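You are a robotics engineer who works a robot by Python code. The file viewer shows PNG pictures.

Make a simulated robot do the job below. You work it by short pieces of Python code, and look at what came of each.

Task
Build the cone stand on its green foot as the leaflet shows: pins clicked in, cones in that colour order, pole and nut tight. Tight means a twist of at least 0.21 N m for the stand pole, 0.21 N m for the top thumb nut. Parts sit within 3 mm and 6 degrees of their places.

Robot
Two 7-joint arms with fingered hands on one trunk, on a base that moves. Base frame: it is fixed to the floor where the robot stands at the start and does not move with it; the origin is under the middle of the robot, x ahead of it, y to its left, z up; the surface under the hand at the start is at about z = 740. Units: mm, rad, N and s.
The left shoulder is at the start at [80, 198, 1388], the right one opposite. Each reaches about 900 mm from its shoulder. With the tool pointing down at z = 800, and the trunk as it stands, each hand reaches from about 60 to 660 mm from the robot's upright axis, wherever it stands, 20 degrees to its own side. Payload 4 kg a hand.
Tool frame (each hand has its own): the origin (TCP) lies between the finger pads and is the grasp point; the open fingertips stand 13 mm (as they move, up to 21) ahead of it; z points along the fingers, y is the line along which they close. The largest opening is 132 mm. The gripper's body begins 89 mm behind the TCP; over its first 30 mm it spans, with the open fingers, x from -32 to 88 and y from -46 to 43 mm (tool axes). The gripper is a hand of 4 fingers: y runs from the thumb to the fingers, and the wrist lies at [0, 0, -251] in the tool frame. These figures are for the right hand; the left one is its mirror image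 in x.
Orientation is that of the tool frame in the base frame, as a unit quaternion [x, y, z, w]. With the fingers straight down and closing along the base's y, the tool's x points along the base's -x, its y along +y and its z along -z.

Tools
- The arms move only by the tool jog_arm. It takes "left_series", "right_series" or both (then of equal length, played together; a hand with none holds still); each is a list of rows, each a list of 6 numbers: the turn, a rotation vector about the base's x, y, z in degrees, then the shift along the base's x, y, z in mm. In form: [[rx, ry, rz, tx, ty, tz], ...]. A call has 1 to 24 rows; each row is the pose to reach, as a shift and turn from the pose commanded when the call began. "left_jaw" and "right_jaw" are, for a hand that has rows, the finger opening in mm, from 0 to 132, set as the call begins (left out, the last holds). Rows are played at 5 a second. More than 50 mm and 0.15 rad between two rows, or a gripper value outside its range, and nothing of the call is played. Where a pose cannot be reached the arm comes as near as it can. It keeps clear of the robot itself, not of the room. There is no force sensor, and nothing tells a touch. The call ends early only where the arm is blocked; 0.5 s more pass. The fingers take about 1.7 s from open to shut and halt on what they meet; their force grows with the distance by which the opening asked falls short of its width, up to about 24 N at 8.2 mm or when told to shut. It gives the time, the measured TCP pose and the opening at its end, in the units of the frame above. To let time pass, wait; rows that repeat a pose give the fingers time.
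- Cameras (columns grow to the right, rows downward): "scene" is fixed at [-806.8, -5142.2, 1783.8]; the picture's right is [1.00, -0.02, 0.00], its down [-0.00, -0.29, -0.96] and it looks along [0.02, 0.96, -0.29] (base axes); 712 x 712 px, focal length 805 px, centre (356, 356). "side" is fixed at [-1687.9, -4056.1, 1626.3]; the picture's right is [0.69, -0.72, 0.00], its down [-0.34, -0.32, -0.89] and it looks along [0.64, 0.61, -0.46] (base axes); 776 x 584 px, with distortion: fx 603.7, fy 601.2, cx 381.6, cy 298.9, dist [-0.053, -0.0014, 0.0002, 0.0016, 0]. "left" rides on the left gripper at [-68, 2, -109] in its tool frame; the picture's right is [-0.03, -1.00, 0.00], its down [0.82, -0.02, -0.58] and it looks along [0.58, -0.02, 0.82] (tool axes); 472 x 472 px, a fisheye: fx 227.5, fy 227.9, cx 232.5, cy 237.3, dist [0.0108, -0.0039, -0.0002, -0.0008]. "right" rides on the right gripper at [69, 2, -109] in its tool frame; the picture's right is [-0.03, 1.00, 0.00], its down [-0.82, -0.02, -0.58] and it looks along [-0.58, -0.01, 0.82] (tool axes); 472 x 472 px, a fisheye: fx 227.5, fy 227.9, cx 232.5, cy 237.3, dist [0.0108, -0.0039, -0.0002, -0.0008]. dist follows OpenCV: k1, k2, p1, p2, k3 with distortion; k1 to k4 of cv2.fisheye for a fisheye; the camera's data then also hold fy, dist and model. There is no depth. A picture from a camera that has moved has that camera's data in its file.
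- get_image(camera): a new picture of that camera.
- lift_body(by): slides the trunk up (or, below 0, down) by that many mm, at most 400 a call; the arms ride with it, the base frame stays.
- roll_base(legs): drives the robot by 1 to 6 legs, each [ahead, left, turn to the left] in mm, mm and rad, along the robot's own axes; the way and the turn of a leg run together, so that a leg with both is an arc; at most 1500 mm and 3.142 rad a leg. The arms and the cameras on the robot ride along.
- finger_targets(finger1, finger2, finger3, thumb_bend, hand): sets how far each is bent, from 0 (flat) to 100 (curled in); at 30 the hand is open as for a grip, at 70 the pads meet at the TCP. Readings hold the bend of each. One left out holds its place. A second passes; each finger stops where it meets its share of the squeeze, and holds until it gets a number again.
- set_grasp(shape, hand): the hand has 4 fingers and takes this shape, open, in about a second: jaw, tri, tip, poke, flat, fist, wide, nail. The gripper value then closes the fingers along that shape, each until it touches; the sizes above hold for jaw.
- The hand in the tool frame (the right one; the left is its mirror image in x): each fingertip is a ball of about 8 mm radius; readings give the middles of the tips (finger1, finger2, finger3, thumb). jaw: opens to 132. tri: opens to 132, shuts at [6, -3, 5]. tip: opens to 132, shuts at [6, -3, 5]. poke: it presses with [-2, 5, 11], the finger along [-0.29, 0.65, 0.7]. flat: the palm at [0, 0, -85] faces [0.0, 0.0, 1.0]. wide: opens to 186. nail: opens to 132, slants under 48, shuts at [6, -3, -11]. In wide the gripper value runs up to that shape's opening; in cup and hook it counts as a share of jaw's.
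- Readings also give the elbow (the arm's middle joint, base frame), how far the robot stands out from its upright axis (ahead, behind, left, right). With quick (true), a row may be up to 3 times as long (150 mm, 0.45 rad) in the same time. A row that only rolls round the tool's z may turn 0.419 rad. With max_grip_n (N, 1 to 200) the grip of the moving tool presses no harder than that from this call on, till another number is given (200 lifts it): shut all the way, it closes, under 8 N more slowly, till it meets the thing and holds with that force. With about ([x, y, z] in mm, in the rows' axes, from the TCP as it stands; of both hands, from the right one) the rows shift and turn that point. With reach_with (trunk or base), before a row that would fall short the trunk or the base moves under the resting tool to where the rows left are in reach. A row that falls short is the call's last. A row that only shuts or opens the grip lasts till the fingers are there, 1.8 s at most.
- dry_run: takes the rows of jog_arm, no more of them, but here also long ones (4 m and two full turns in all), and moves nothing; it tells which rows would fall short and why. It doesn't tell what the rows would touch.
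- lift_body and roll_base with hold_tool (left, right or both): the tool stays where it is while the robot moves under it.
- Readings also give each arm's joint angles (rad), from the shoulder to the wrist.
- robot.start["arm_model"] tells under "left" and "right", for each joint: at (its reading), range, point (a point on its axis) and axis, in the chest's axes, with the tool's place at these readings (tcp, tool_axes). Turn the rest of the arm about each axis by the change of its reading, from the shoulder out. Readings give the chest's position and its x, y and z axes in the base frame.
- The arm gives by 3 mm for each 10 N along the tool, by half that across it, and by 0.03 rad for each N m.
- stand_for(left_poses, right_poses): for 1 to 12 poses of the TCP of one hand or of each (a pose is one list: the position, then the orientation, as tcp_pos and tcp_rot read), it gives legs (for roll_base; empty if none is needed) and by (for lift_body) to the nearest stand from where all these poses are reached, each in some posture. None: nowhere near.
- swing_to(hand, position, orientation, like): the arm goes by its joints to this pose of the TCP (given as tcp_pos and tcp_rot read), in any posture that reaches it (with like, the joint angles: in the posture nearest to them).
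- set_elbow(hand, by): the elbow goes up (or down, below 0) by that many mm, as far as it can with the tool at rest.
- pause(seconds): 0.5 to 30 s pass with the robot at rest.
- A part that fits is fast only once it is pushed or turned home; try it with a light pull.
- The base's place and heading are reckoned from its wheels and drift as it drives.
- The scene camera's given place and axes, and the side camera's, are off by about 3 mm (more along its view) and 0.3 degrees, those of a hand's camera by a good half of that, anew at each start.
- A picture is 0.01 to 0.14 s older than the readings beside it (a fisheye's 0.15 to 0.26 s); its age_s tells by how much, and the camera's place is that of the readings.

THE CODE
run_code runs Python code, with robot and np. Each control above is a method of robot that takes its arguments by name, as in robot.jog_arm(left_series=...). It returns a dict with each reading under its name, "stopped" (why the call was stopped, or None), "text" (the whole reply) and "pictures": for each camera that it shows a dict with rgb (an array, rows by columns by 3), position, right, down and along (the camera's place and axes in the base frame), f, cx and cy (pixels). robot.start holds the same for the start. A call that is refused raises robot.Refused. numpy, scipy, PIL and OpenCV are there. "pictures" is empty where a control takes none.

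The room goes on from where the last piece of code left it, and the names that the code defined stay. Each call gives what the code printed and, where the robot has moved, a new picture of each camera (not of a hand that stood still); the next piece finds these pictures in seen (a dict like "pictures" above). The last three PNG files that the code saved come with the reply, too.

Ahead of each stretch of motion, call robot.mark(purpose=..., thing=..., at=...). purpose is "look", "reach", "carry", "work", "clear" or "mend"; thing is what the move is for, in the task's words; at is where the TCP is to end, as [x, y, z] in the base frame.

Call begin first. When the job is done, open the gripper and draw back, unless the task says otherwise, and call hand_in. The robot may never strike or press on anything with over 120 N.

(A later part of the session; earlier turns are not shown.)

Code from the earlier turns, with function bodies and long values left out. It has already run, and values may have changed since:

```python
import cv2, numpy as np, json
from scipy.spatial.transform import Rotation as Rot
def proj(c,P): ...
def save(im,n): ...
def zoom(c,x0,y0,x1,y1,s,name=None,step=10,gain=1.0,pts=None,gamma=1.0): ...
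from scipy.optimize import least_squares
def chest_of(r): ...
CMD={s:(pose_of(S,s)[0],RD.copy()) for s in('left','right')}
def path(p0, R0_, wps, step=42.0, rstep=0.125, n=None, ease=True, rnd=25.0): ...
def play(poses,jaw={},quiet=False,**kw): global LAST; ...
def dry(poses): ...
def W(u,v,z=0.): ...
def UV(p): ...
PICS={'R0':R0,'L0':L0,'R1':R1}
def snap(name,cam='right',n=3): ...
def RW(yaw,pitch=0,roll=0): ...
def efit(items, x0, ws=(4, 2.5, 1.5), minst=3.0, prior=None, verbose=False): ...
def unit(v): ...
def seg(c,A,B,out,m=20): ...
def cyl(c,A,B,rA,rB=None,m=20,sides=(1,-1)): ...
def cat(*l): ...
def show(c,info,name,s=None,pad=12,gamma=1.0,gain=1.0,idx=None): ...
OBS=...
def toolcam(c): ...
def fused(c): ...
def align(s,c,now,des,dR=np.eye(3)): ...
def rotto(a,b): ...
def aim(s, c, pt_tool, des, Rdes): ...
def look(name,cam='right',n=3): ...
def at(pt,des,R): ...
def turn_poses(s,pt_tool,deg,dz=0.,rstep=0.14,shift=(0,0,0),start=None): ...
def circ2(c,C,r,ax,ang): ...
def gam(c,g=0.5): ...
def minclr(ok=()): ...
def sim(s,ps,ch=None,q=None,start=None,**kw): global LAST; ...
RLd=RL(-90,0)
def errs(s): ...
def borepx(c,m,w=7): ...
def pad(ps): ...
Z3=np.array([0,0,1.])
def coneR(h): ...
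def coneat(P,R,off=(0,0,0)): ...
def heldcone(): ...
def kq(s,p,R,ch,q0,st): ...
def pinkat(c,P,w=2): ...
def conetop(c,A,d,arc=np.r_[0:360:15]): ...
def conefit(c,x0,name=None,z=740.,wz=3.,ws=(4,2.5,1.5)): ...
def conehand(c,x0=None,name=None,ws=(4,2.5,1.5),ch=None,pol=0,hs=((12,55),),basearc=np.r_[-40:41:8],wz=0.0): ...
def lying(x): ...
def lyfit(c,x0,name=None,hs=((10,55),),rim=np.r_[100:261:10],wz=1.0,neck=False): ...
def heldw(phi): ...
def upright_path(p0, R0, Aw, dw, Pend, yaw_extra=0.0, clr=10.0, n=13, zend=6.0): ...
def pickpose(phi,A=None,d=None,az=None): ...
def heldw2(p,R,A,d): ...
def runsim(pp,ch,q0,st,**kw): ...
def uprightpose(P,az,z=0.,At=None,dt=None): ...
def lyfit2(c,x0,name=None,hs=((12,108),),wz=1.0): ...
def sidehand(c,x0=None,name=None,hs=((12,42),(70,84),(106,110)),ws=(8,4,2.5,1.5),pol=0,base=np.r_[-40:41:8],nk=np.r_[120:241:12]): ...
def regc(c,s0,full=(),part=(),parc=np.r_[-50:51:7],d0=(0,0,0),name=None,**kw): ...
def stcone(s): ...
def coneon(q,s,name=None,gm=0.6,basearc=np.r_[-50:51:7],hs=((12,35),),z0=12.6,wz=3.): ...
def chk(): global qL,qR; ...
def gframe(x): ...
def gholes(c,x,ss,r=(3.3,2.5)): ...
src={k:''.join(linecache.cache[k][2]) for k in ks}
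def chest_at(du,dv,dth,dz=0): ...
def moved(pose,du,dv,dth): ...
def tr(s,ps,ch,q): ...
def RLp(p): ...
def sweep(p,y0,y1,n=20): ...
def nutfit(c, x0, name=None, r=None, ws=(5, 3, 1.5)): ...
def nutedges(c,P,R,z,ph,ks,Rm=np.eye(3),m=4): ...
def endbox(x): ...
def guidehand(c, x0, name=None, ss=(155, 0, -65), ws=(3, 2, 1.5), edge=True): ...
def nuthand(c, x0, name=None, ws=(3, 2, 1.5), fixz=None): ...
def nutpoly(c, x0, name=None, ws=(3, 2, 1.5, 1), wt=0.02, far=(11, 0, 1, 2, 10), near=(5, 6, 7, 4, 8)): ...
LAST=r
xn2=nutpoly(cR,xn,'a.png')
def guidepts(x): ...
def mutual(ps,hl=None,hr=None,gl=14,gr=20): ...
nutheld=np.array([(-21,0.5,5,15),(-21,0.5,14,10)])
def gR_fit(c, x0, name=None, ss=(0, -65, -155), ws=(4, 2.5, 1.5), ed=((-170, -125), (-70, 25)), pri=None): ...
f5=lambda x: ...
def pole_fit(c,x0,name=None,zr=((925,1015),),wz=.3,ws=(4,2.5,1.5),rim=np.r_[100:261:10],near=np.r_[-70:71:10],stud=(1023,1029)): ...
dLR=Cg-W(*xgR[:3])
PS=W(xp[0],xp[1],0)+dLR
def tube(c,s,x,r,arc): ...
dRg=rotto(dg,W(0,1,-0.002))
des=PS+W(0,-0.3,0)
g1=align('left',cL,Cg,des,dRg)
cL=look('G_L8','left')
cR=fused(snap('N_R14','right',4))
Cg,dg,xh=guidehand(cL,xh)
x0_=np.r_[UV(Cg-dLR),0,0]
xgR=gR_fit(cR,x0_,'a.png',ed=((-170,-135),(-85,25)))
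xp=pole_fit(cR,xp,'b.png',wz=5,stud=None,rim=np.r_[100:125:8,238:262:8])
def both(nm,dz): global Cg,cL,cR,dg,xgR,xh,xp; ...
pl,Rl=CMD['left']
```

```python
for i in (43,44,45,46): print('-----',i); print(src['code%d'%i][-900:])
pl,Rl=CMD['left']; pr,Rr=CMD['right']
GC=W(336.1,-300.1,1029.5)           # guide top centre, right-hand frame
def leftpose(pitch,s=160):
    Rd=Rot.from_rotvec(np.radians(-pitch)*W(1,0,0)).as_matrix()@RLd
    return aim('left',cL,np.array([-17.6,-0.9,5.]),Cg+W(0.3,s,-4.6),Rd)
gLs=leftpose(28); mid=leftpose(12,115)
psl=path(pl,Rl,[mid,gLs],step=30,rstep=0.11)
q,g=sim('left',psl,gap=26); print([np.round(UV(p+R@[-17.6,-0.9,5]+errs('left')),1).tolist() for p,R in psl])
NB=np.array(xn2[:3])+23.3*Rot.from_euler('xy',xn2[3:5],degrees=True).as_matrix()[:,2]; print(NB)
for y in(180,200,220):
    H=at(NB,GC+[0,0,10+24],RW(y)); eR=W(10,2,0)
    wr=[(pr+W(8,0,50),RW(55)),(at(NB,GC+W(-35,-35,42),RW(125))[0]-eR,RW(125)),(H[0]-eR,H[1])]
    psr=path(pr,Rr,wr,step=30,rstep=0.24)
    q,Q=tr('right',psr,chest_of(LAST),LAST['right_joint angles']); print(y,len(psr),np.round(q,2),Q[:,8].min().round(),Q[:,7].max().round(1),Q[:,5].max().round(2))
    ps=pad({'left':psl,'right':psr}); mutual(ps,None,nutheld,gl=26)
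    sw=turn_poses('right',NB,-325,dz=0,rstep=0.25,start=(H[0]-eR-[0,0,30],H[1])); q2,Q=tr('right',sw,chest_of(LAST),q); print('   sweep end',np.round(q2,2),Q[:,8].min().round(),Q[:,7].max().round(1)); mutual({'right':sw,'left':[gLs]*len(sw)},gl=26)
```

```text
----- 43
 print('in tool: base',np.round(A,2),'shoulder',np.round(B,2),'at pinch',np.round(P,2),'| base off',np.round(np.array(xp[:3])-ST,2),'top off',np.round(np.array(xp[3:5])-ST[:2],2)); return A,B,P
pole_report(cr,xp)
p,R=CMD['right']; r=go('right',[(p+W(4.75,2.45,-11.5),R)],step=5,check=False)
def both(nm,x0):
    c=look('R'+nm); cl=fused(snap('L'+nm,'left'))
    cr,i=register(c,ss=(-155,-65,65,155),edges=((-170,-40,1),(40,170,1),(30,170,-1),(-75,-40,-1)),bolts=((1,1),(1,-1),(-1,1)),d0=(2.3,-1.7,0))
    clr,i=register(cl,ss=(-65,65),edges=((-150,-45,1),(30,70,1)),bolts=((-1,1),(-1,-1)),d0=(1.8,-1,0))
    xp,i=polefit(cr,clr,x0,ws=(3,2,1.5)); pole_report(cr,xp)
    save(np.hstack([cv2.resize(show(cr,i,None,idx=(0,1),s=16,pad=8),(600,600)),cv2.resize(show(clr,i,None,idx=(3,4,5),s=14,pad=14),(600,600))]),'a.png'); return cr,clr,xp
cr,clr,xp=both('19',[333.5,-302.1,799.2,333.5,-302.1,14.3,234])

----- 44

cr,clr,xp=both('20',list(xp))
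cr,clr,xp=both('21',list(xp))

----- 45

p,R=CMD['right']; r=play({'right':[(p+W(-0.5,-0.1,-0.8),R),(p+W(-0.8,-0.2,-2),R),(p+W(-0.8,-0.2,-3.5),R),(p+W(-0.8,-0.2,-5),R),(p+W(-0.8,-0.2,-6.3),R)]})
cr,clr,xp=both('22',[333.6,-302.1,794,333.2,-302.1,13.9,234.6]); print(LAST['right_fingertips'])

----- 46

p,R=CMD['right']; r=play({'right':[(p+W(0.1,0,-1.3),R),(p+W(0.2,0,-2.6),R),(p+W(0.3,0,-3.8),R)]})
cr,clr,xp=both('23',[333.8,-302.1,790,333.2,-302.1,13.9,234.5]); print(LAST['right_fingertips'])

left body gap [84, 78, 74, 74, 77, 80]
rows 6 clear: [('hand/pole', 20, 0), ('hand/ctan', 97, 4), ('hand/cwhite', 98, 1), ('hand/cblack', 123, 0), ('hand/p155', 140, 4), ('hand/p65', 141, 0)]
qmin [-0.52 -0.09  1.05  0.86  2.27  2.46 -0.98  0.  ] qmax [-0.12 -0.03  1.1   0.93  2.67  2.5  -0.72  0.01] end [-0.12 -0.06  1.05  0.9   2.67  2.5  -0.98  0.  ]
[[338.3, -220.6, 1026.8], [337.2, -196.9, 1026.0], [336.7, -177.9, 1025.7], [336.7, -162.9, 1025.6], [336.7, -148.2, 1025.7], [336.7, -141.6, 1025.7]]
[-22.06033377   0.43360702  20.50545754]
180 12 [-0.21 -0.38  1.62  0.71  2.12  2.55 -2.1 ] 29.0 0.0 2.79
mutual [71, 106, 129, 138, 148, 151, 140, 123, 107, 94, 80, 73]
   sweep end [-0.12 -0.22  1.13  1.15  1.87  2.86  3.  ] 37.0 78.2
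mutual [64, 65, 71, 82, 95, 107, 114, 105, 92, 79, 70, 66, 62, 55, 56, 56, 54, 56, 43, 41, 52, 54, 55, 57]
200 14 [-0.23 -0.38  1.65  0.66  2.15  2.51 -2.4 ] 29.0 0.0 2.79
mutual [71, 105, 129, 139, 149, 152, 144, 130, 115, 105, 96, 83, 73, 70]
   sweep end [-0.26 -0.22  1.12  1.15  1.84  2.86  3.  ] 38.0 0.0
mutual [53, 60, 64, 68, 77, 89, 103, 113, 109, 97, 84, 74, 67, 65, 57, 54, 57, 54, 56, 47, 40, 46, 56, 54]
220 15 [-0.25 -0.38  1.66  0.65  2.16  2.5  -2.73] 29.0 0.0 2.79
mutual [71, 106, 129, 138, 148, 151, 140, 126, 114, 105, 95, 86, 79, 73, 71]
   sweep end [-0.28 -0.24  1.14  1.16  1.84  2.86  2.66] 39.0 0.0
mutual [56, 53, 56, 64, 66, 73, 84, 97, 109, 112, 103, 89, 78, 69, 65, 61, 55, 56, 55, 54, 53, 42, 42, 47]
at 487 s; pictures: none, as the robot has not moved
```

```python
OBS['pole']=(336.1,-300.1,784,1040,10)
psl=[CMD['left']]+psl if np.linalg.norm(psl[0][0]-CMD['left'][0])>1 else psl
t=dry({'left':psl}); print(t[:30])
if t.startswith('every'):
    robot.mark(purpose='reach',thing='guide bar end, to steady it',at=gLs[0].tolist())
    r=play({'left':psl},jaw={'left':27})
    cL=look('G_L11','left'); cR=fused(snap('N_R17','right',4))
    xgR=gR_fit(cR,xgR,'a.png',ss=(-65,-155),ed=((-170,-140),(-85,60)),pri=lambda x:[2*(x[0]-336.0)])
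    zoom(cL,170,150,300,370,4.5,'b.png',step=20)
```

```text
every row is in reach
left fin
t 490.1 stopped None {}
left p [ 359.1  -93.1 1037.8] err [11.5  4.5 -2.6] rot err deg [ 0.01 -0.13  0.13] gap 26.7 q [-0.119, -0.019, 1.011, 0.885, 2.688, 2.475, -0.965] elbow [51.9, -79.0, 1204.7]
chest [-78.2, -342.3, 1432.3] base [-78.1, -342.9, 0.455]
guide [335.99, -299.67, 1029.25, -0.97, -0.03] 0.18 [24, 25]
at 491 s; pictures: scene, left, side, a.png, b.png
```

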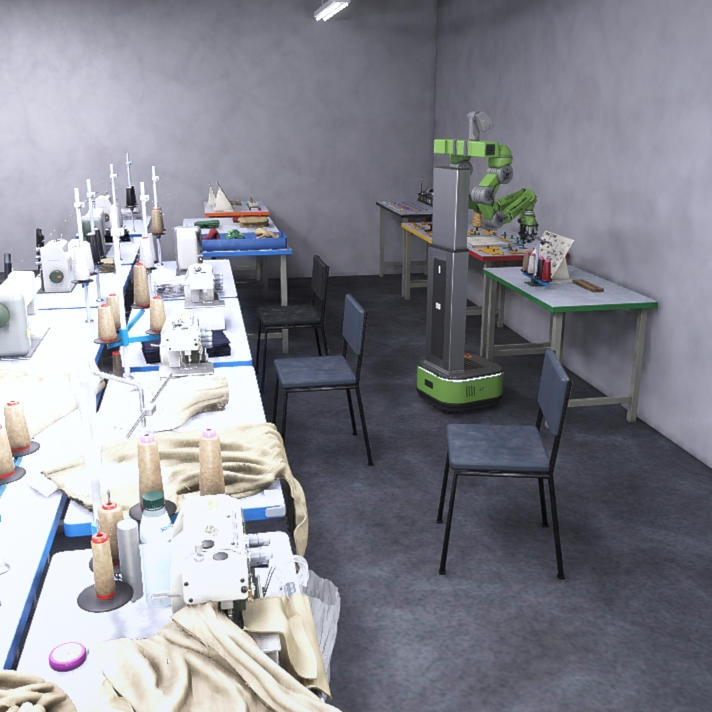

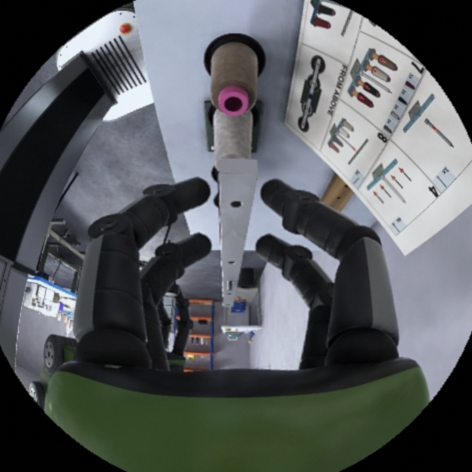

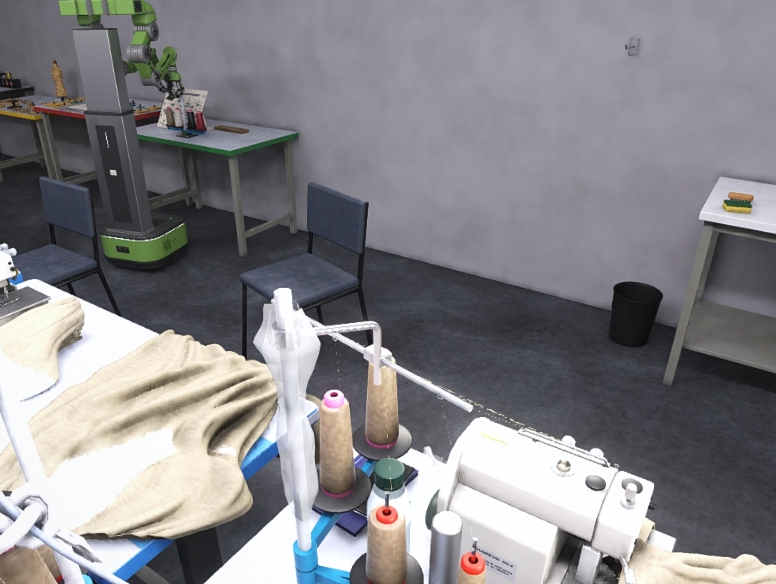

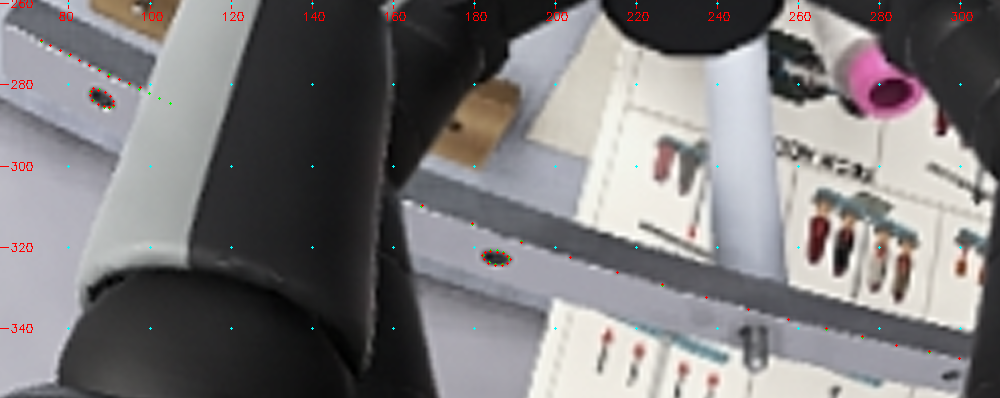

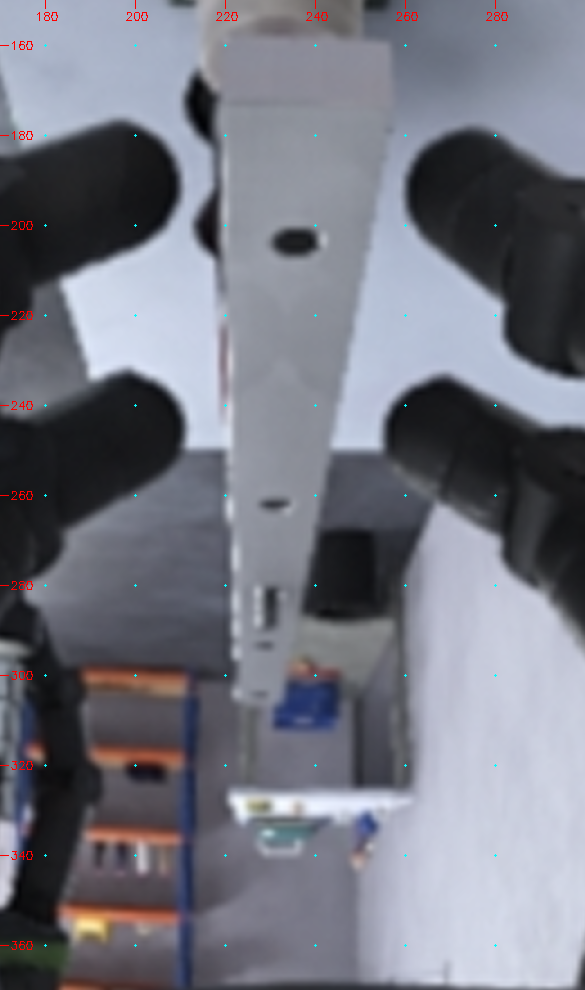

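```python
xn=nutpoly(cR,xn2,near=(5,6,7)); 
GC=W(336.0,-299.9,1029.3); eR=errs('right'); pr,Rr=CMD['right']
H=at(NB,GC+[0,0,10+25],RW(220))
wr=[(pr+W(8,2,52),RW(60)),(at(NB,GC+W(-30,-30,44),RW(140))[0]-eR,RW(140)),(H[0]-eR,H[1])]
psr=path(pr,Rr,wr,step=30,rstep=0.24)
for s in range(-170,171,20): OBS['guide%d'%s]=(336,-300+s,1020,1029.5,13.6)
q,g=sim('right',psr,gap=20,held=nutheld); m=minclr(); mm=mutual({'right':psr,'left':[CMD['left']]*len(psr)},None,nutheld,gl=27); t=dry({'right':psr}); print(t[:30])
if t.startswith('every') and g>6 and min(m,mm)>10:
    robot.mark(purpose='carry',thing='top thumb nut',at=at(NB,GC+[0,0,4],RW(220))[0].tolist())
    r=play({'right':psr},quick=True)
    cR=look('N_R18','right',4); cL=fused(snap('G_L12','left',4))
    zoom(cR,195,185,275,285,10,'a.png',step=10,gamma=.7); zoom(cL,195,270,265,345,12,'b.png',step=10,gamma=.7)
```

```text
nut in tool [-22.46, 0.61, -2.5, -0.03, -0.73, -0.5] 0.25 [11, 12, 12, 12, 8]
right body gap [34, 34, 34, 32, 32, 31, 31, 30, 31, 34, 36, 38, 40, 43, 44]
rows 15 clear: [('held/pole', 21, 14), ('held/guide-10', 32, 14), ('held/guide10', 32, 14), ('hand/pole', 32, 14), ('held/guide-30', 34, 14), ('held/guide30', 36, 14)]
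qmin [-0.24 -1.07  1.32  0.67  1.9   2.51 -2.74  0.01] qmax [-0.14 -0.39  1.66  1.63  2.15  2.81  0.17  0.05] end [-0.24 -0.39  1.66  0.67  2.15  2.51 -2.74  0.01]
mutual [155, 166, 171, 163, 156, 150, 140, 128, 118, 109, 99, 89, 81, 74, 73]
right hand would fall short: r
at 491 s; pictures: scene, side
```

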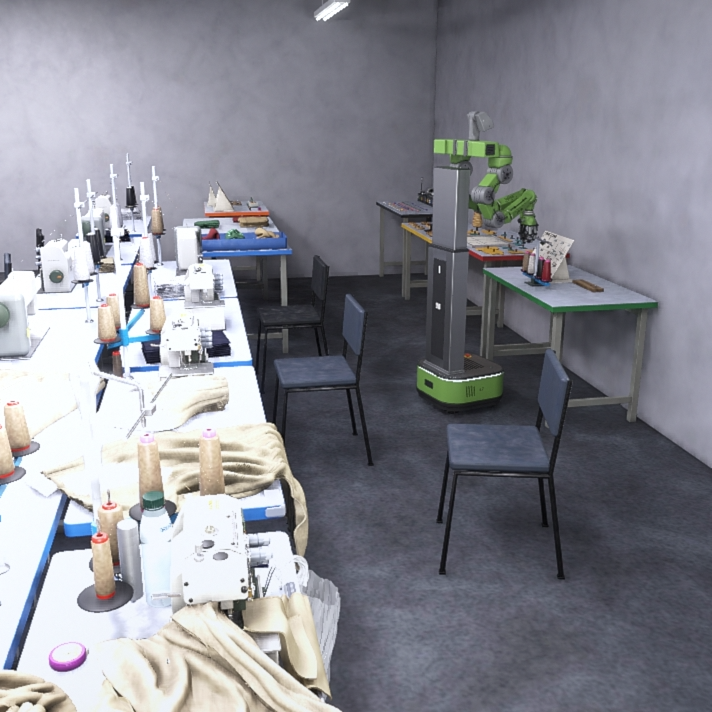

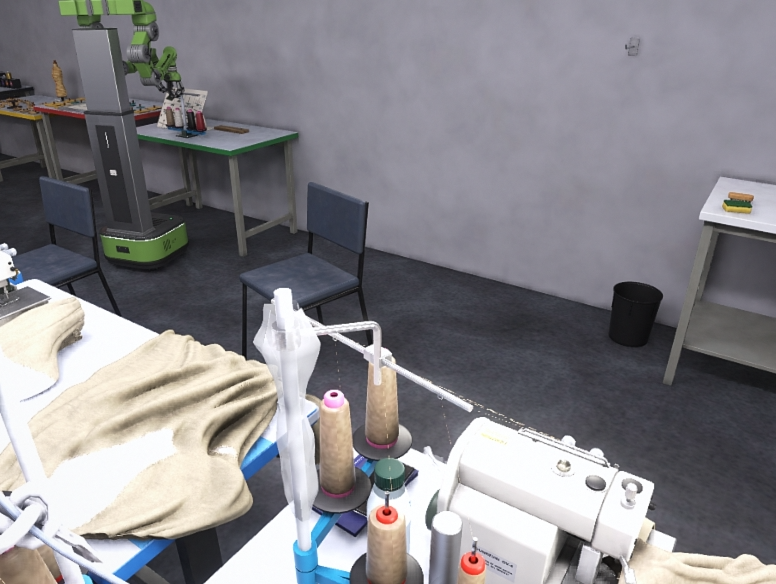

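```python
print(t)
save(np.hstack([zoom(PICS[k],200,215,270,285,10,step=10,gamma=.55) for k in('N_R12','N_R17')]),'a.png')
for y,gp in((220,25),(205,25),(190,25),(220,12),(205,12),(205,0)):
    H=at(NB,GC+[0,0,10+gp],RW(y))
    wr=[(pr+W(14,6,38),RW(60)),(at(NB,GC+W(-30,-30,max(gp,14)+12),RW(140))[0]-eR,RW(140)),(H[0]-eR,H[1])]
    p_=path(pr,Rr,wr,step=30,rstep=0.24); print(y,gp,dry({'right':p_})[:230].replace('\n',' | '))
```

```text
right hand would fall short: row 14, 15 (row 14: joint 6, 7 at its end (1 is at the shoulder); short by 3.0 mm and 0.314 rad; another posture of the arm reaches the last pose; with reach_with the robot looks for a place from which the rows are in reach)
right fingertips at the last pose, as now bent (base frame): [[413.0, -211.0, 1080.0], [398.0, -246.0, 1081.0], [369.0, -222.0, 1081.0], [407.0, -205.0, 1081.0]]
220 25 right hand would fall short: row 14, 15 (row 14: joint 6, 7 at its end (1 is at the shoulder); short by 3.0 mm and 0.314 rad; another posture of the arm reaches the last pose; with reach_with the robot looks for a place from which
205 25 every row is in reach | right fingertips at the last pose, as now bent (base frame): [[419.0, -220.0, 1080.0], [396.0, -250.0, 1081.0], [374.0, -219.0, 1081.0], [414.0, -212.0, 1081.0]]
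190 25 every row is in reach | right fingertips at the last pose, as now bent (base frame): [[422.0, -230.0, 1080.0], [392.0, -253.0, 1081.0], [379.0, -218.0, 1081.0], [420.0, -222.0, 1081.0]]
220 12 right hand would fall short: row 14, 15 (row 14: joint 6, 7 at its end (1 is at the shoulder); short by 3.0 mm and 0.314 rad; another posture of the arm reaches the last pose; with reach_with the robot looks for a place from which
205 12 every row is in reach | right fingertips at the last pose, as now bent (base frame): [[419.0, -220.0, 1067.0], [396.0, -250.0, 1068.0], [374.0, -219.0, 1068.0], [414.0, -212.0, 1068.0]]
205 0 every row is in reach | right fingertips at the last pose, as now bent (base frame): [[419.0, -220.0, 1055.0], [396.0, -250.0, 1056.0], [374.0, -219.0, 1056.0], [414.0, -212.0, 1056.0]]
at 491 s; pictures: scene, side, a.png
```

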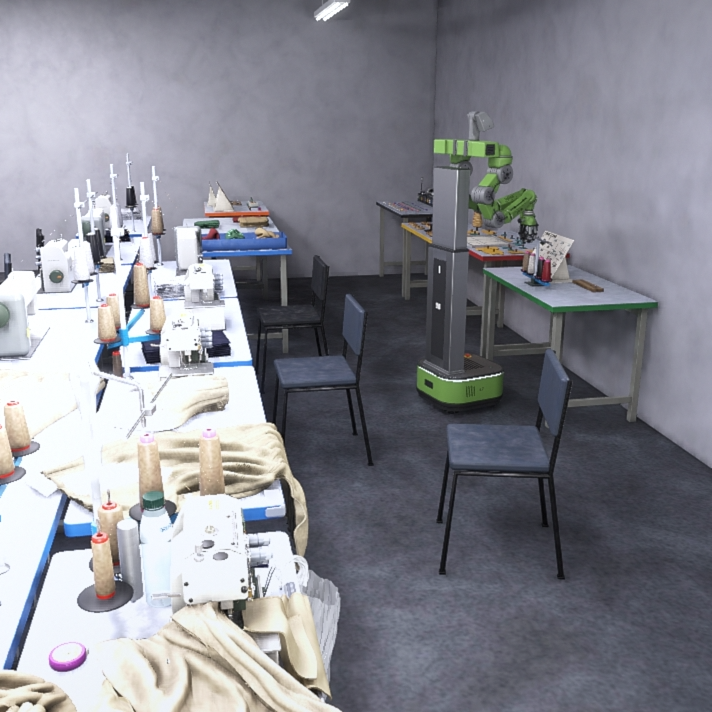

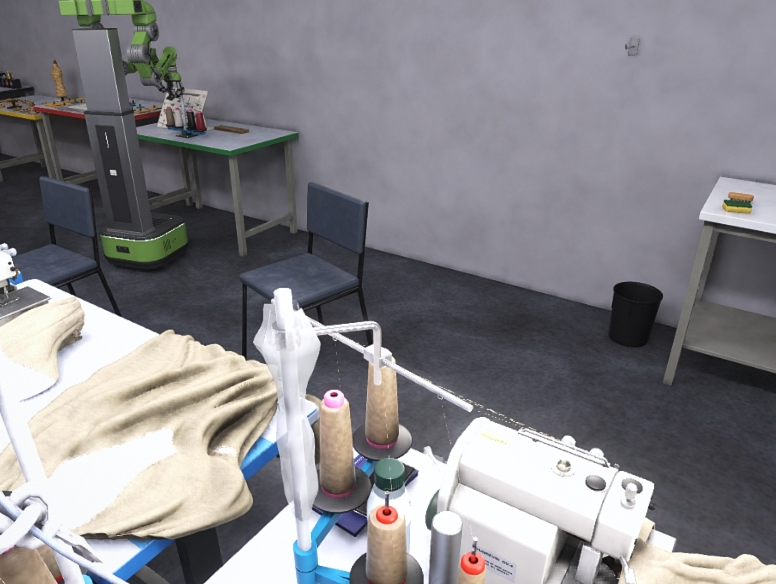

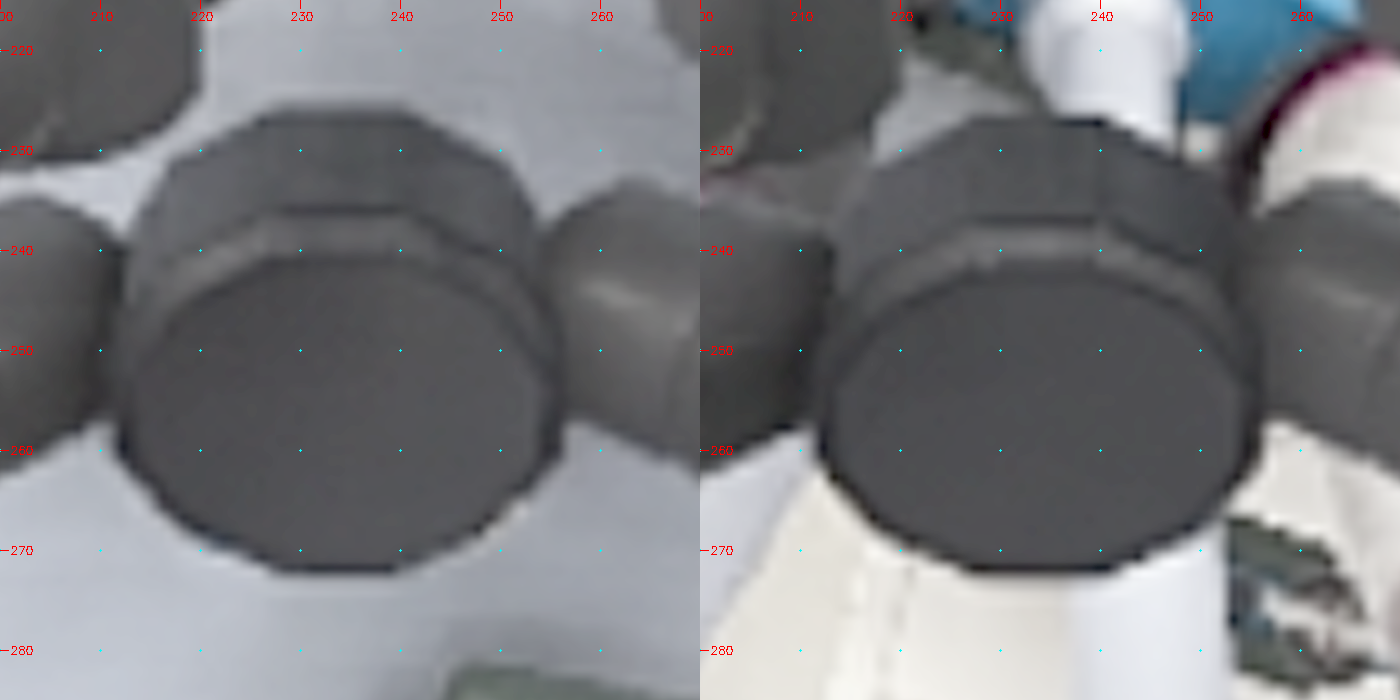

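```python
Y0=196
NB=np.array([-22.4,0.55,20.6])
H=at(NB,GC+[0,0,10+25],RW(Y0))
wr=[(pr+W(12,5,44),RW(58)),(at(NB,GC+W(-30,-30,38),RW(130))[0]-eR,RW(130)),(H[0]-eR,H[1])]
psr=path(pr,Rr,wr,step=30,rstep=0.22)
q,g=sim('right',psr,gap=20,held=nutheld); m=minclr(); mm=mutual({'right':psr,'left':[CMD['left']]*len(psr)},None,nutheld,gl=27); t=dry({'right':psr}); print(t[:30])
if t.startswith('every') and g>6 and min(m,mm)>10:
    robot.mark(purpose='carry',thing='top thumb nut',at=at(NB,GC+[0,0,4],RW(Y0))[0].tolist())
    r=play({'right':psr},quick=True)
    cR=look('N_R18','right',4); cL=fused(snap('G_L12','left',4))
    zoom(cR,195,185,275,285,10,'a.png',step=10,gamma=.7); zoom(cL,195,270,265,345,12,'b.png',step=10,gamma=.7)
```

```text
right body gap [34, 34, 34, 33, 32, 32, 30, 30, 29, 32, 34, 36, 38, 41, 42]
rows 15 clear: [('held/pole', 21, 14), ('held/guide-10', 32, 14), ('held/guide10', 32, 14), ('hand/pole', 33, 14), ('held/guide-30', 34, 13), ('held/guide30', 37, 14)]
qmin [-0.22 -1.02  1.3   0.67  1.94  2.51 -2.34  0.01] qmax [-0.14 -0.39  1.66  1.64  2.15  2.76  0.19  0.03] end [-0.22 -0.39  1.66  0.67  2.15  2.51 -2.34  0.01]
mutual [153, 160, 168, 162, 155, 150, 145, 135, 124, 112, 102, 96, 84, 75, 71]
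every row is in reach
right fi
t 494.4 stopped None {}
right p [ 403.1 -228.2 1085.8] err [9.1 3.9 0.7] rot err deg [-0.09 -0.14  0.24] gap 5.4 q [-0.22, -0.321, 1.548, 0.756, 2.056, 2.621, -2.436] elbow [170.9, -413.1, 1248.9]
chest [-76.7, -343.5, 1430.5] base [-78.1, -342.9, 0.455]
at 495 s; pictures: scene, right, side, a.png, b.png
```

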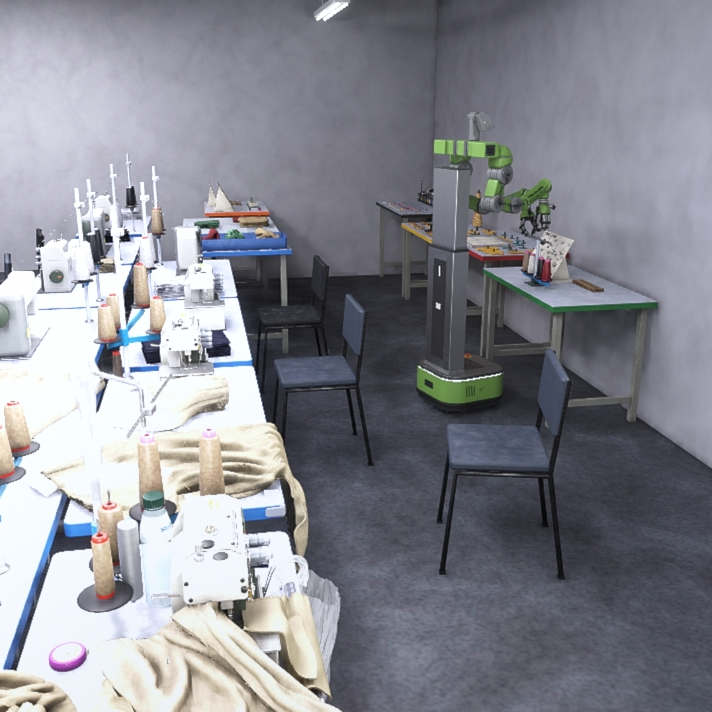

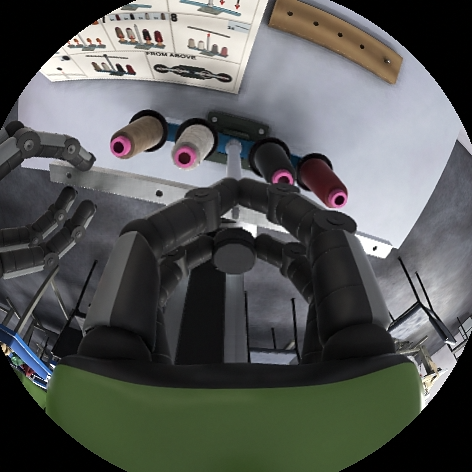

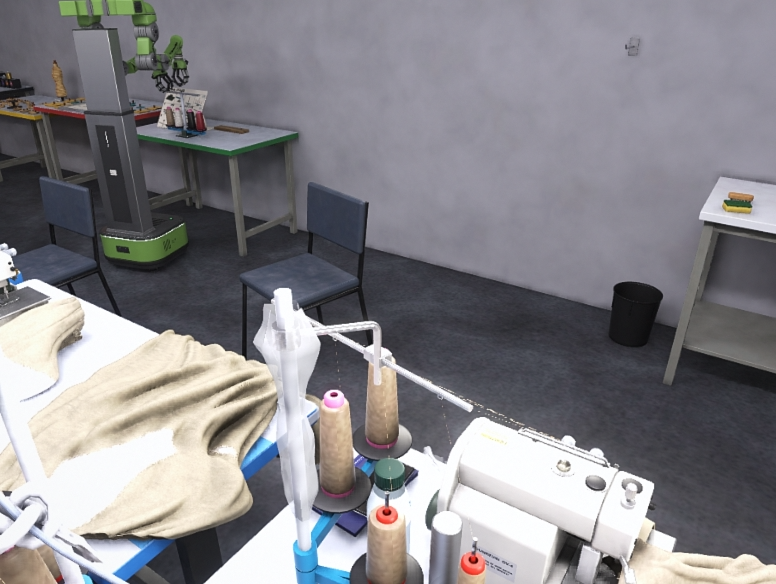

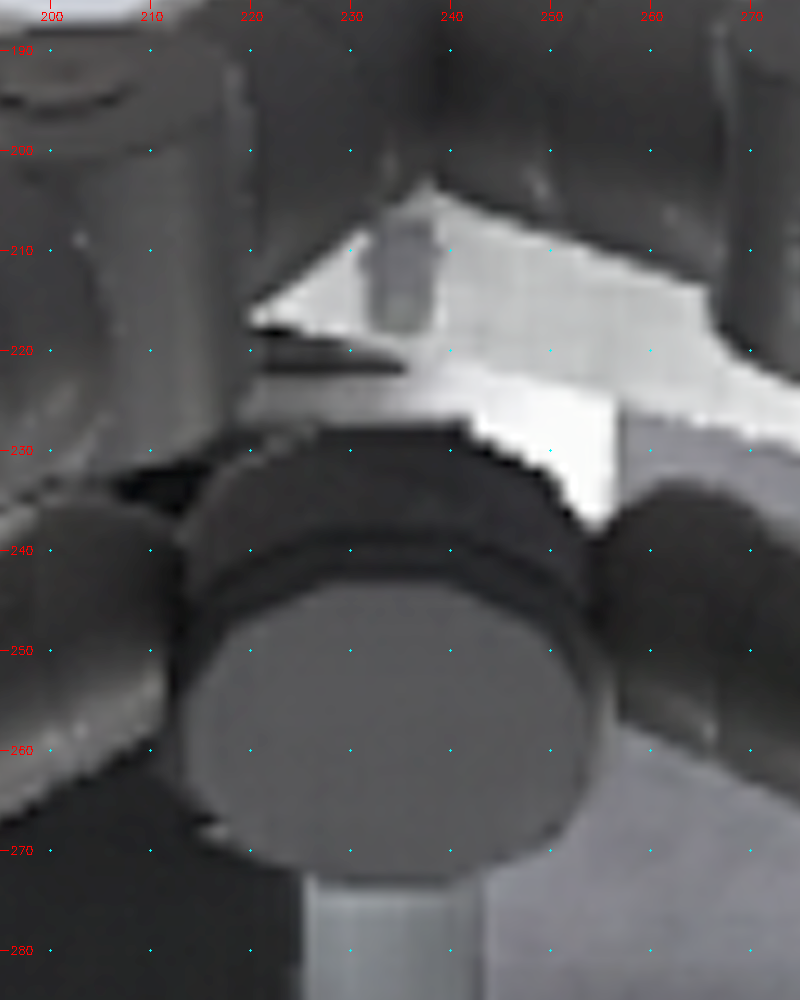

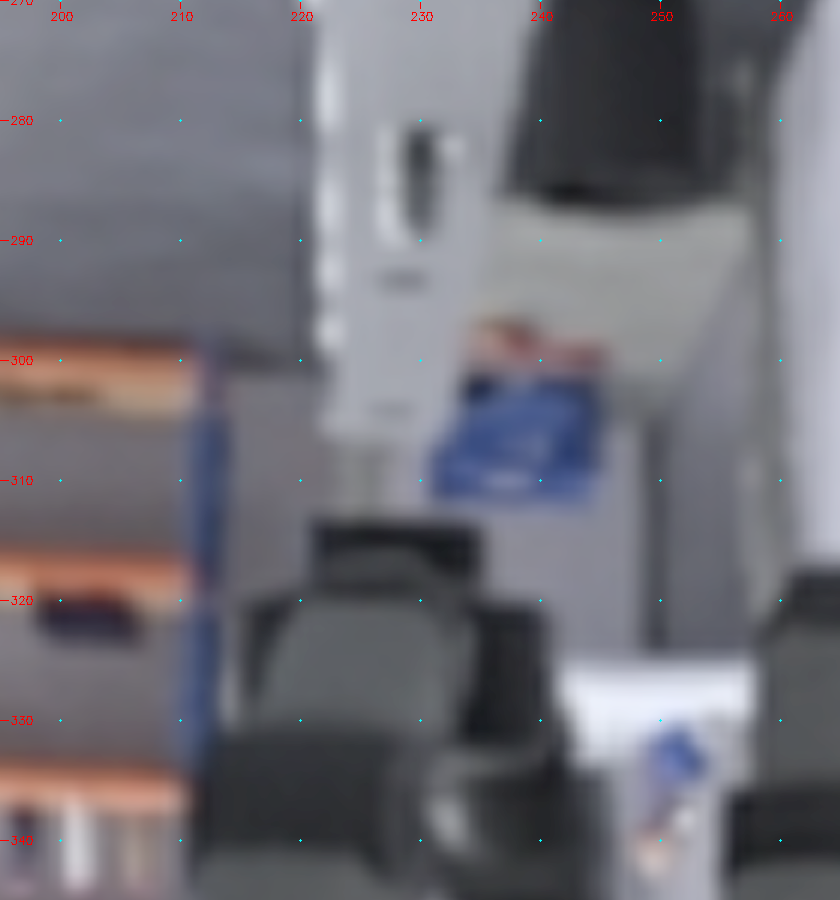

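```python
def nutpoly2(c,x0,name=None,ws=(3,2,1.5,1),wt=0.05,wz=0.0,z0=None):
    g=gam(toolcam(c),.55)
    def E(x,R,h,ks,m=4):
        Q=Rot.from_euler('xy',[x[3],x[4]],degrees=True).as_matrix(); P=np.array(x[:3])+h*Q[:,2]; out=[]
        for k in ks:
            a=np.radians(x[5]+30*(k-6)); e=lambda t:Q@[np.cos(t),np.sin(t),0]; A=P+R*e(a-np.pi/12); B=P+R*e(a+np.pi/12); out.append(seg(g,A+(B-A)*.15,B+(A-B)*.15,e(a),m))
        return cat(*out)
    it=[(g,lambda x:E(x,14.55,14.3,(5,6,7)),None,1),(g,lambda x:E(x,13.23,0,(4,5,6,7,8)),None,0),(g,lambda x:E(x,13.23,0,(11,0,1)),None,0)]
    z0=x0[2] if z0 is None else z0
    x,i=efit(it,x0,ws=ws,minst=1.5,prior=lambda x:[wt*x[3],wt*x[4],wz*(x[2]-z0)]); print('nut in tool',np.round(x,2).tolist(),round(i['rms'],2),i['n'])
    if name: show(g,i,name,pad=14)
    return x
xn=nutpoly2(cR,[-23.5,0.6,-2.6,0,-1,0],'a.png',wz=1.,z0=-2.6)
def nutaxis(c,x):
    Q=Rot.from_euler('xy',[x[3],x[4]],degrees=True).as_matrix(); return c['tp']+c['tR']@(np.array(x[:3])+23.3*Q[:,2]),-c['tR']@Q[:,2]
Nb,Nd=nutaxis(cR,xn); print('nut bottom (right cam)',np.round(UV(Nb),2),np.round(np.degrees(UV(Nd))[:2],2))
# guide and stud in the right picture
def gR2(c,x0,name=None,ss=(-155,155),ws=(4,2.5,1.5),stud=True,ed=((-175,-135),(95,170))):
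    def fr(x):
        dv=unit(W(-np.tan(np.radians(x[3])),1,np.tan(np.radians(x[4])))); du=unit(np.cross(dv,Z3)); return W(*x[:3]),dv,du,np.cross(du,dv)
    it=[(c,lambda x:cat(*[circ2(c,fr(x)[0]+s*fr(x)[1],2.85,fr(x)[3],np.r_[0:360:30]) for s in ss]),None,1)]
    if stud: it+=[(c,lambda x:cat(cyl(c,W(*x[:3])+[0,0,3],W(*x[:3])+[0,0,8],3.0,m=5),circ2(c,W(*x[:3]),3.25,Z3,np.r_[-30:31:15])),None,1)]
    x,i=efit(it,x0,ws=ws); print('guide',np.round(x,2).tolist(),round(i['rms'],2),i['n'])
    if name: show(c,i,name,pad=10)
    return x
for s in(155,-155,0): print(s,np.round(proj(cR,GC+s*W(0.017,1,0)),1))
xgR=gR2(cR,[336,-299.9,1029.3,-1,0],'b.png')
print('off by right cam',np.round(UV(Nb)-xgR[:3],2))
def leftobs(c,x0,name=None,hs=(1.5,8.5),foot=(1.0,3.0)):
    # x: stud u, nut u, nut bottom z (v and guide height from the left hand's own frame)
    it=[(c,lambda x:cyl(c,W(x[1],SL[1],x[2]+foot[0]),W(x[1],SL[1],x[2]+foot[1]),7.9,m=4),None,1),(c,lambda x:circ2(c,W(x[1],SL[1],x[2]),7.9,Z3,np.r_[-50:51:10]),None,1),
        (c,lambda x:cat(*[seg(c,W(x[0]+sg*9.25-60*x[3],SL[1]-60,SL[2]),W(x[0]+sg*9.25+60*x[3],SL[1]+60,SL[2]),W(sg,0,0),14) for sg in(1,-1)]),None,0)]
    x,i=efit(it,x0,ws=(2.5,1.5)); print('left obs',np.round(x,3).tolist(),round(i['rms'],2),i['n'],'du',round(x[1]-x[0],2),'gap to guide',round(x[2]-SL[2],2))
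    if name: show(c,i,name,pad=10)
    return x
ms=[borepx(cL,(235.5,203.5),4),(231,261.7),(229.3,281.3),(228.6,293.3)]
f4=lambda x:[W(*x[:3])+s*unit(W(-np.tan(np.radians(x[3])),1,0)) for s in(155,65,0,-65)]
s_=least_squares(lambda x:(proj(cL,f4(x))-np.array(ms)).ravel(),[336,-302,1030,-1]); SL=s_.x; print('guide in left frame',np.round(SL,2),np.round(s_.fun,2))
xl=leftobs(cL,[SL[0],SL[0],SL[2]+35,0.017],'c.png')
```

```text
nut in tool [-23.45, 0.56, -2.75, -1.85, 1.95, -0.12] 0.24 [12, 19, 11]
nut bottom (right cam) [ 335.2  -301.96 1066.03] [-2.47  1.38]
155 [ 66.7 174.6]
-155 [372.2 247.8]
0 [232.1 210. ]
guide [336.23, -302.17, 1029.64, -0.7, -0.2] 0.3 [24, 13]
off by right cam [-1.03  0.2  36.39]
guide in left frame [ 337.   -302.74 1029.31   -0.76] [ 0.03  0.01 -0.14 -0.02  0.15 -0.09 -0.04  0.11]
left obs [336.75, 335.496, 1063.807, 0.02] 0.41 [5, 2, 28] du -1.25 gap to guide 34.5
at 495 s; pictures: a.png, b.png, c.png
```

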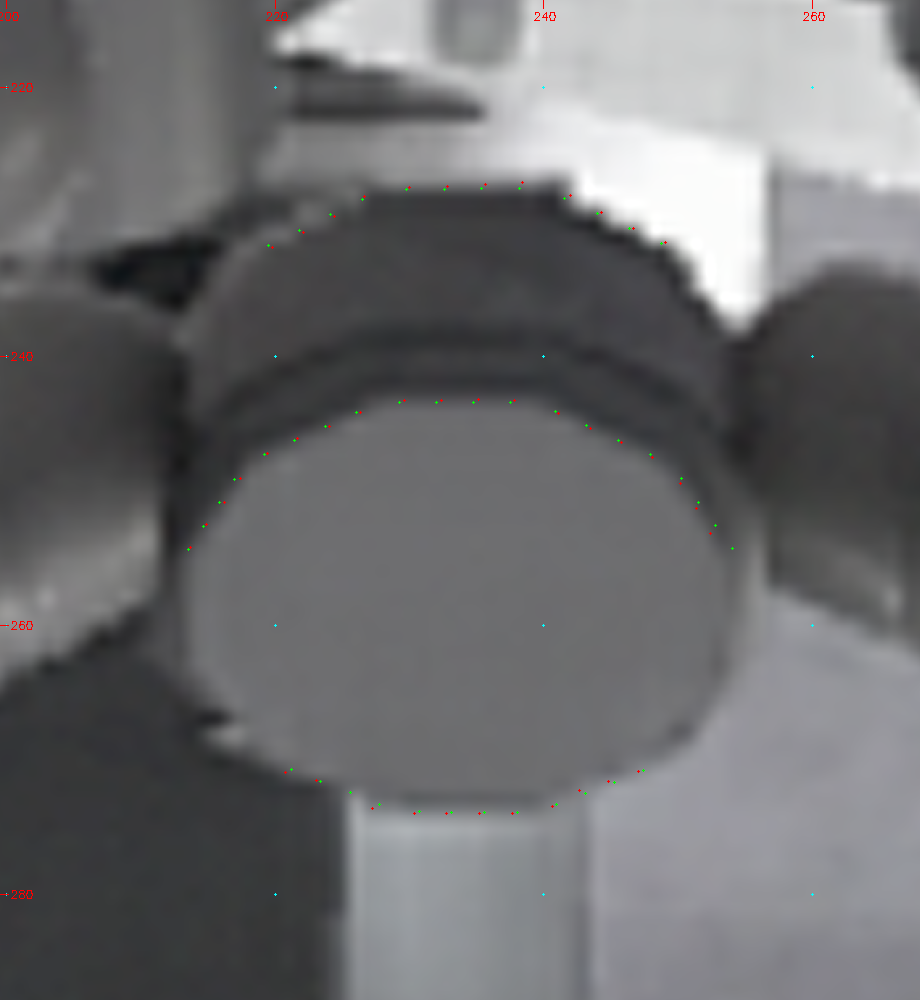

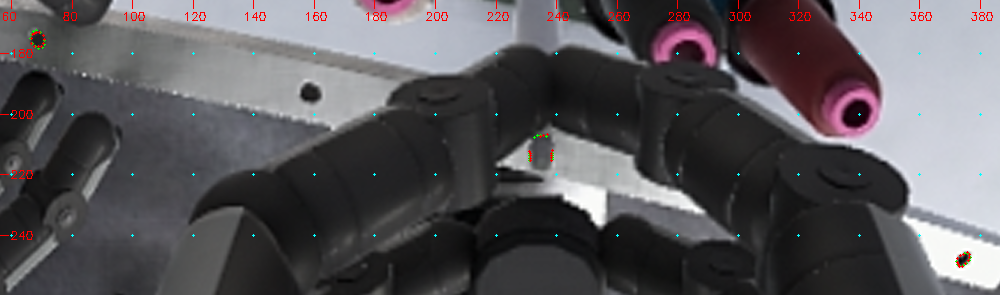

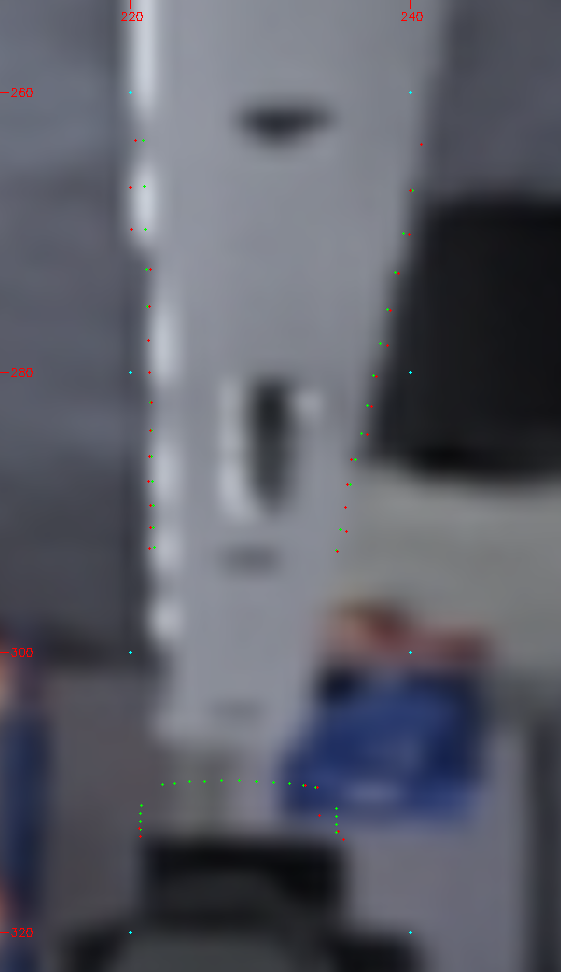

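```python
def leftobs(c,x0,name=None,foot=(1.0,5.0),edge=True):
    # x: stud u, nut u, nut bottom z, guide slope, foot radius, tilt (deg, top toward +u)
    ax=lambda x:unit(W(np.tan(np.radians(x[5])),0,1)); B=lambda x:W(x[1],SL[1],x[2])
    it=[(c,lambda x:cyl(c,B(x)+foot[0]*ax(x),B(x)+foot[1]*ax(x),x[4],m=5),None,1),(c,lambda x:circ2(c,B(x),x[4],ax(x),np.r_[-60:61:10]),None,1),
        (c,lambda x:cat(*[seg(c,W(x[0]+sg*9.25-60*x[3],SL[1]-60,SL[2]),W(x[0]+sg*9.25+60*x[3],SL[1]+60,SL[2]),W(sg,0,0),14) for sg in(1,-1)]),None,0)]
    x,i=efit(it,x0,ws=(2.5,1.5),prior=lambda x:[.05*x[5]]); print('left obs',np.round(x,3).tolist(),round(i['rms'],2),i['n'],'du',round(x[1]-x[0],2),'gap to guide',round(x[2]-SL[2],2))
    if name: show(c,i,name,pad=10)
    return x
xl=leftobs(cL,[SL[0],335.8,SL[2]+38.8,0.017,7.9,0],'c.png')
for z in(0,10): print(np.round(proj(cL,W(xl[0],SL[1],SL[2]+z)),2))
print(np.round(proj(cL,W(xl[1],SL[1]+14.1,xl[2]+7.5)),2),np.round(proj(cL,W(xl[1]+14.3,SL[1],xl[2]+9)),2))
```

```text
left obs [336.75, 336.036, 1068.412, 0.02, 8.228, -1.586] 0.29 [10, 13, 28] du -0.71 gap to guide 39.11
[229.23 281.21]
[229.12 289.44]
[228.08 319.38] [240.86 322.15]
at 495 s; pictures: c.png
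```

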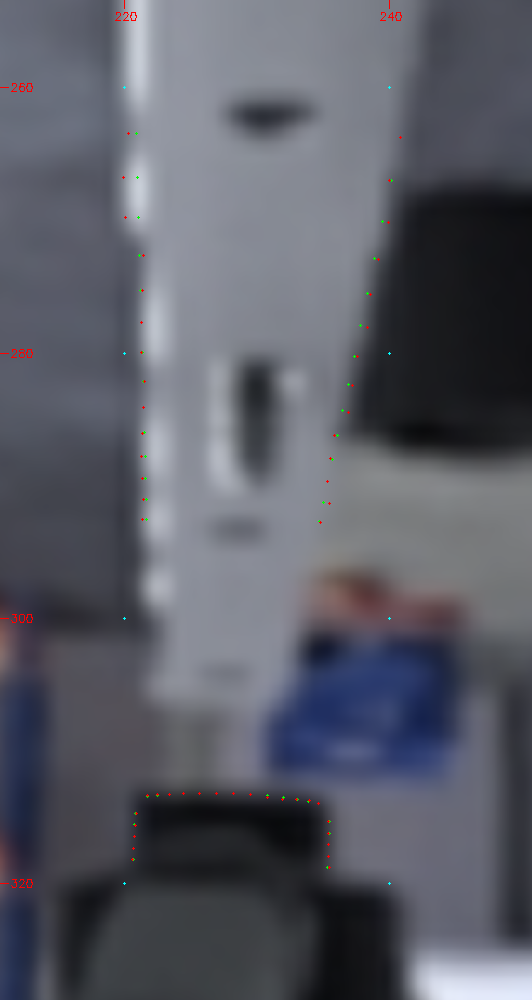

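```python
pr,Rr=CMD['right']; d_=W(0.75,-0.1,-26)
r=play({'right':[(pr+d_*k,Rr) for k in(.35,.75,1)]})
def obs(nm,gap):
    global cR,cL,xn,xl,xgR,SL
    cR=look('N_'+nm,'right',4); cL=fused(snap('G_'+nm,'left',4))
    xn=nutpoly2(cR,xn,None,wz=1.,z0=-3.0); Nb,Nd=nutaxis(cR,xn); print('nut bottom (right cam)',np.round(UV(Nb),2),np.round(np.degrees(UV(Nd))[:2],2))
    SL=leftguide(cL,SL)
    xl=leftobs(cL,[SL[0],SL[0],SL[2]+gap,-np.radians(SL[3]),8.2,0],'c.png'); return Nb
def leftguide(c,x0,name=None):
    def fr(x):
        dv=unit(W(-np.tan(np.radians(x[3])),1,0)); return W(*x[:3]),dv,np.cross(dv,Z3)
    def ed(x):
        C,dv,du=fr(x); return cat(*[seg(c,C+sg*9.2*du+20*dv,C+sg*9.2*du+135*dv,sg*du,20) for sg in(1,-1)])
    def en(x):
        C,dv,du=fr(x); return seg(c,C+179*dv-7*du-[0,0,9.2],C+179*dv+7*du-[0,0,9.2],dv-Z3,8)
    it=[(c,lambda x:cat(*[circ2(c,fr(x)[0]+s*fr(x)[1],2.85,Z3,np.r_[0:360:30]) for s in(155,65)]),None,1),(c,ed,None,0)]
    x,i=efit(it,x0,ws=(2.5,1.5),prior=lambda x:[1.0*(x[1]-x0[1])]); print('guide in left frame',np.round(x,2).tolist(),round(i['rms'],2),i['n'])
    if name: show(c,i,name)
    return x
leftguide(fused(PICS['G_L12']),SL)
Nb=obs('R19',13)
xgR=gR2(cR,xgR,'b.png',stud=False,ss=(155,-155)) if False else xgR
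zoom(cR,20,120,420,320,2.6,'b.png',step=20,gamma=.8,pts=proj(cR,[W(*xgR[:3])+s*W(0.012,1,0) for s in(155,65,0,-65,-155)]))
```

```text
t 496.0 stopped None {}
right p [ 402.2 -226.8 1059.7] err [7.5 5.3 0.6] rot err deg [-0.09 -0.14  0.13] gap 5.4 q [-0.218, -0.318, 1.445, 0.824, 2.117, 2.546, -2.374] elbow [166.7, -413.9, 1230.6]
chest [-76.5, -343.3, 1430.5] base [-78.0, -342.9, 0.455]
guide in left frame [336.81, -301.38, 1030.35, -0.77] 0.42 [24, 38]
nut in tool [-23.15, 0.34, -3.21, -0.46, 2.4, 1.2] 0.24 [12, 19, 12]
nut bottom (right cam) [ 335.34 -300.16 1039.81] [-2.49 -0.13]
guide in left frame [336.92, -301.58, 1030.11, -0.78] 0.47 [24, 37]
left obs [336.839, 335.777, 1041.128, 0.018, 8.3, 0.254] 0.33 [10, 13, 26] du -1.06 gap to guide 11.01
at 497 s; pictures: scene, right, side, c.png, b.png
```

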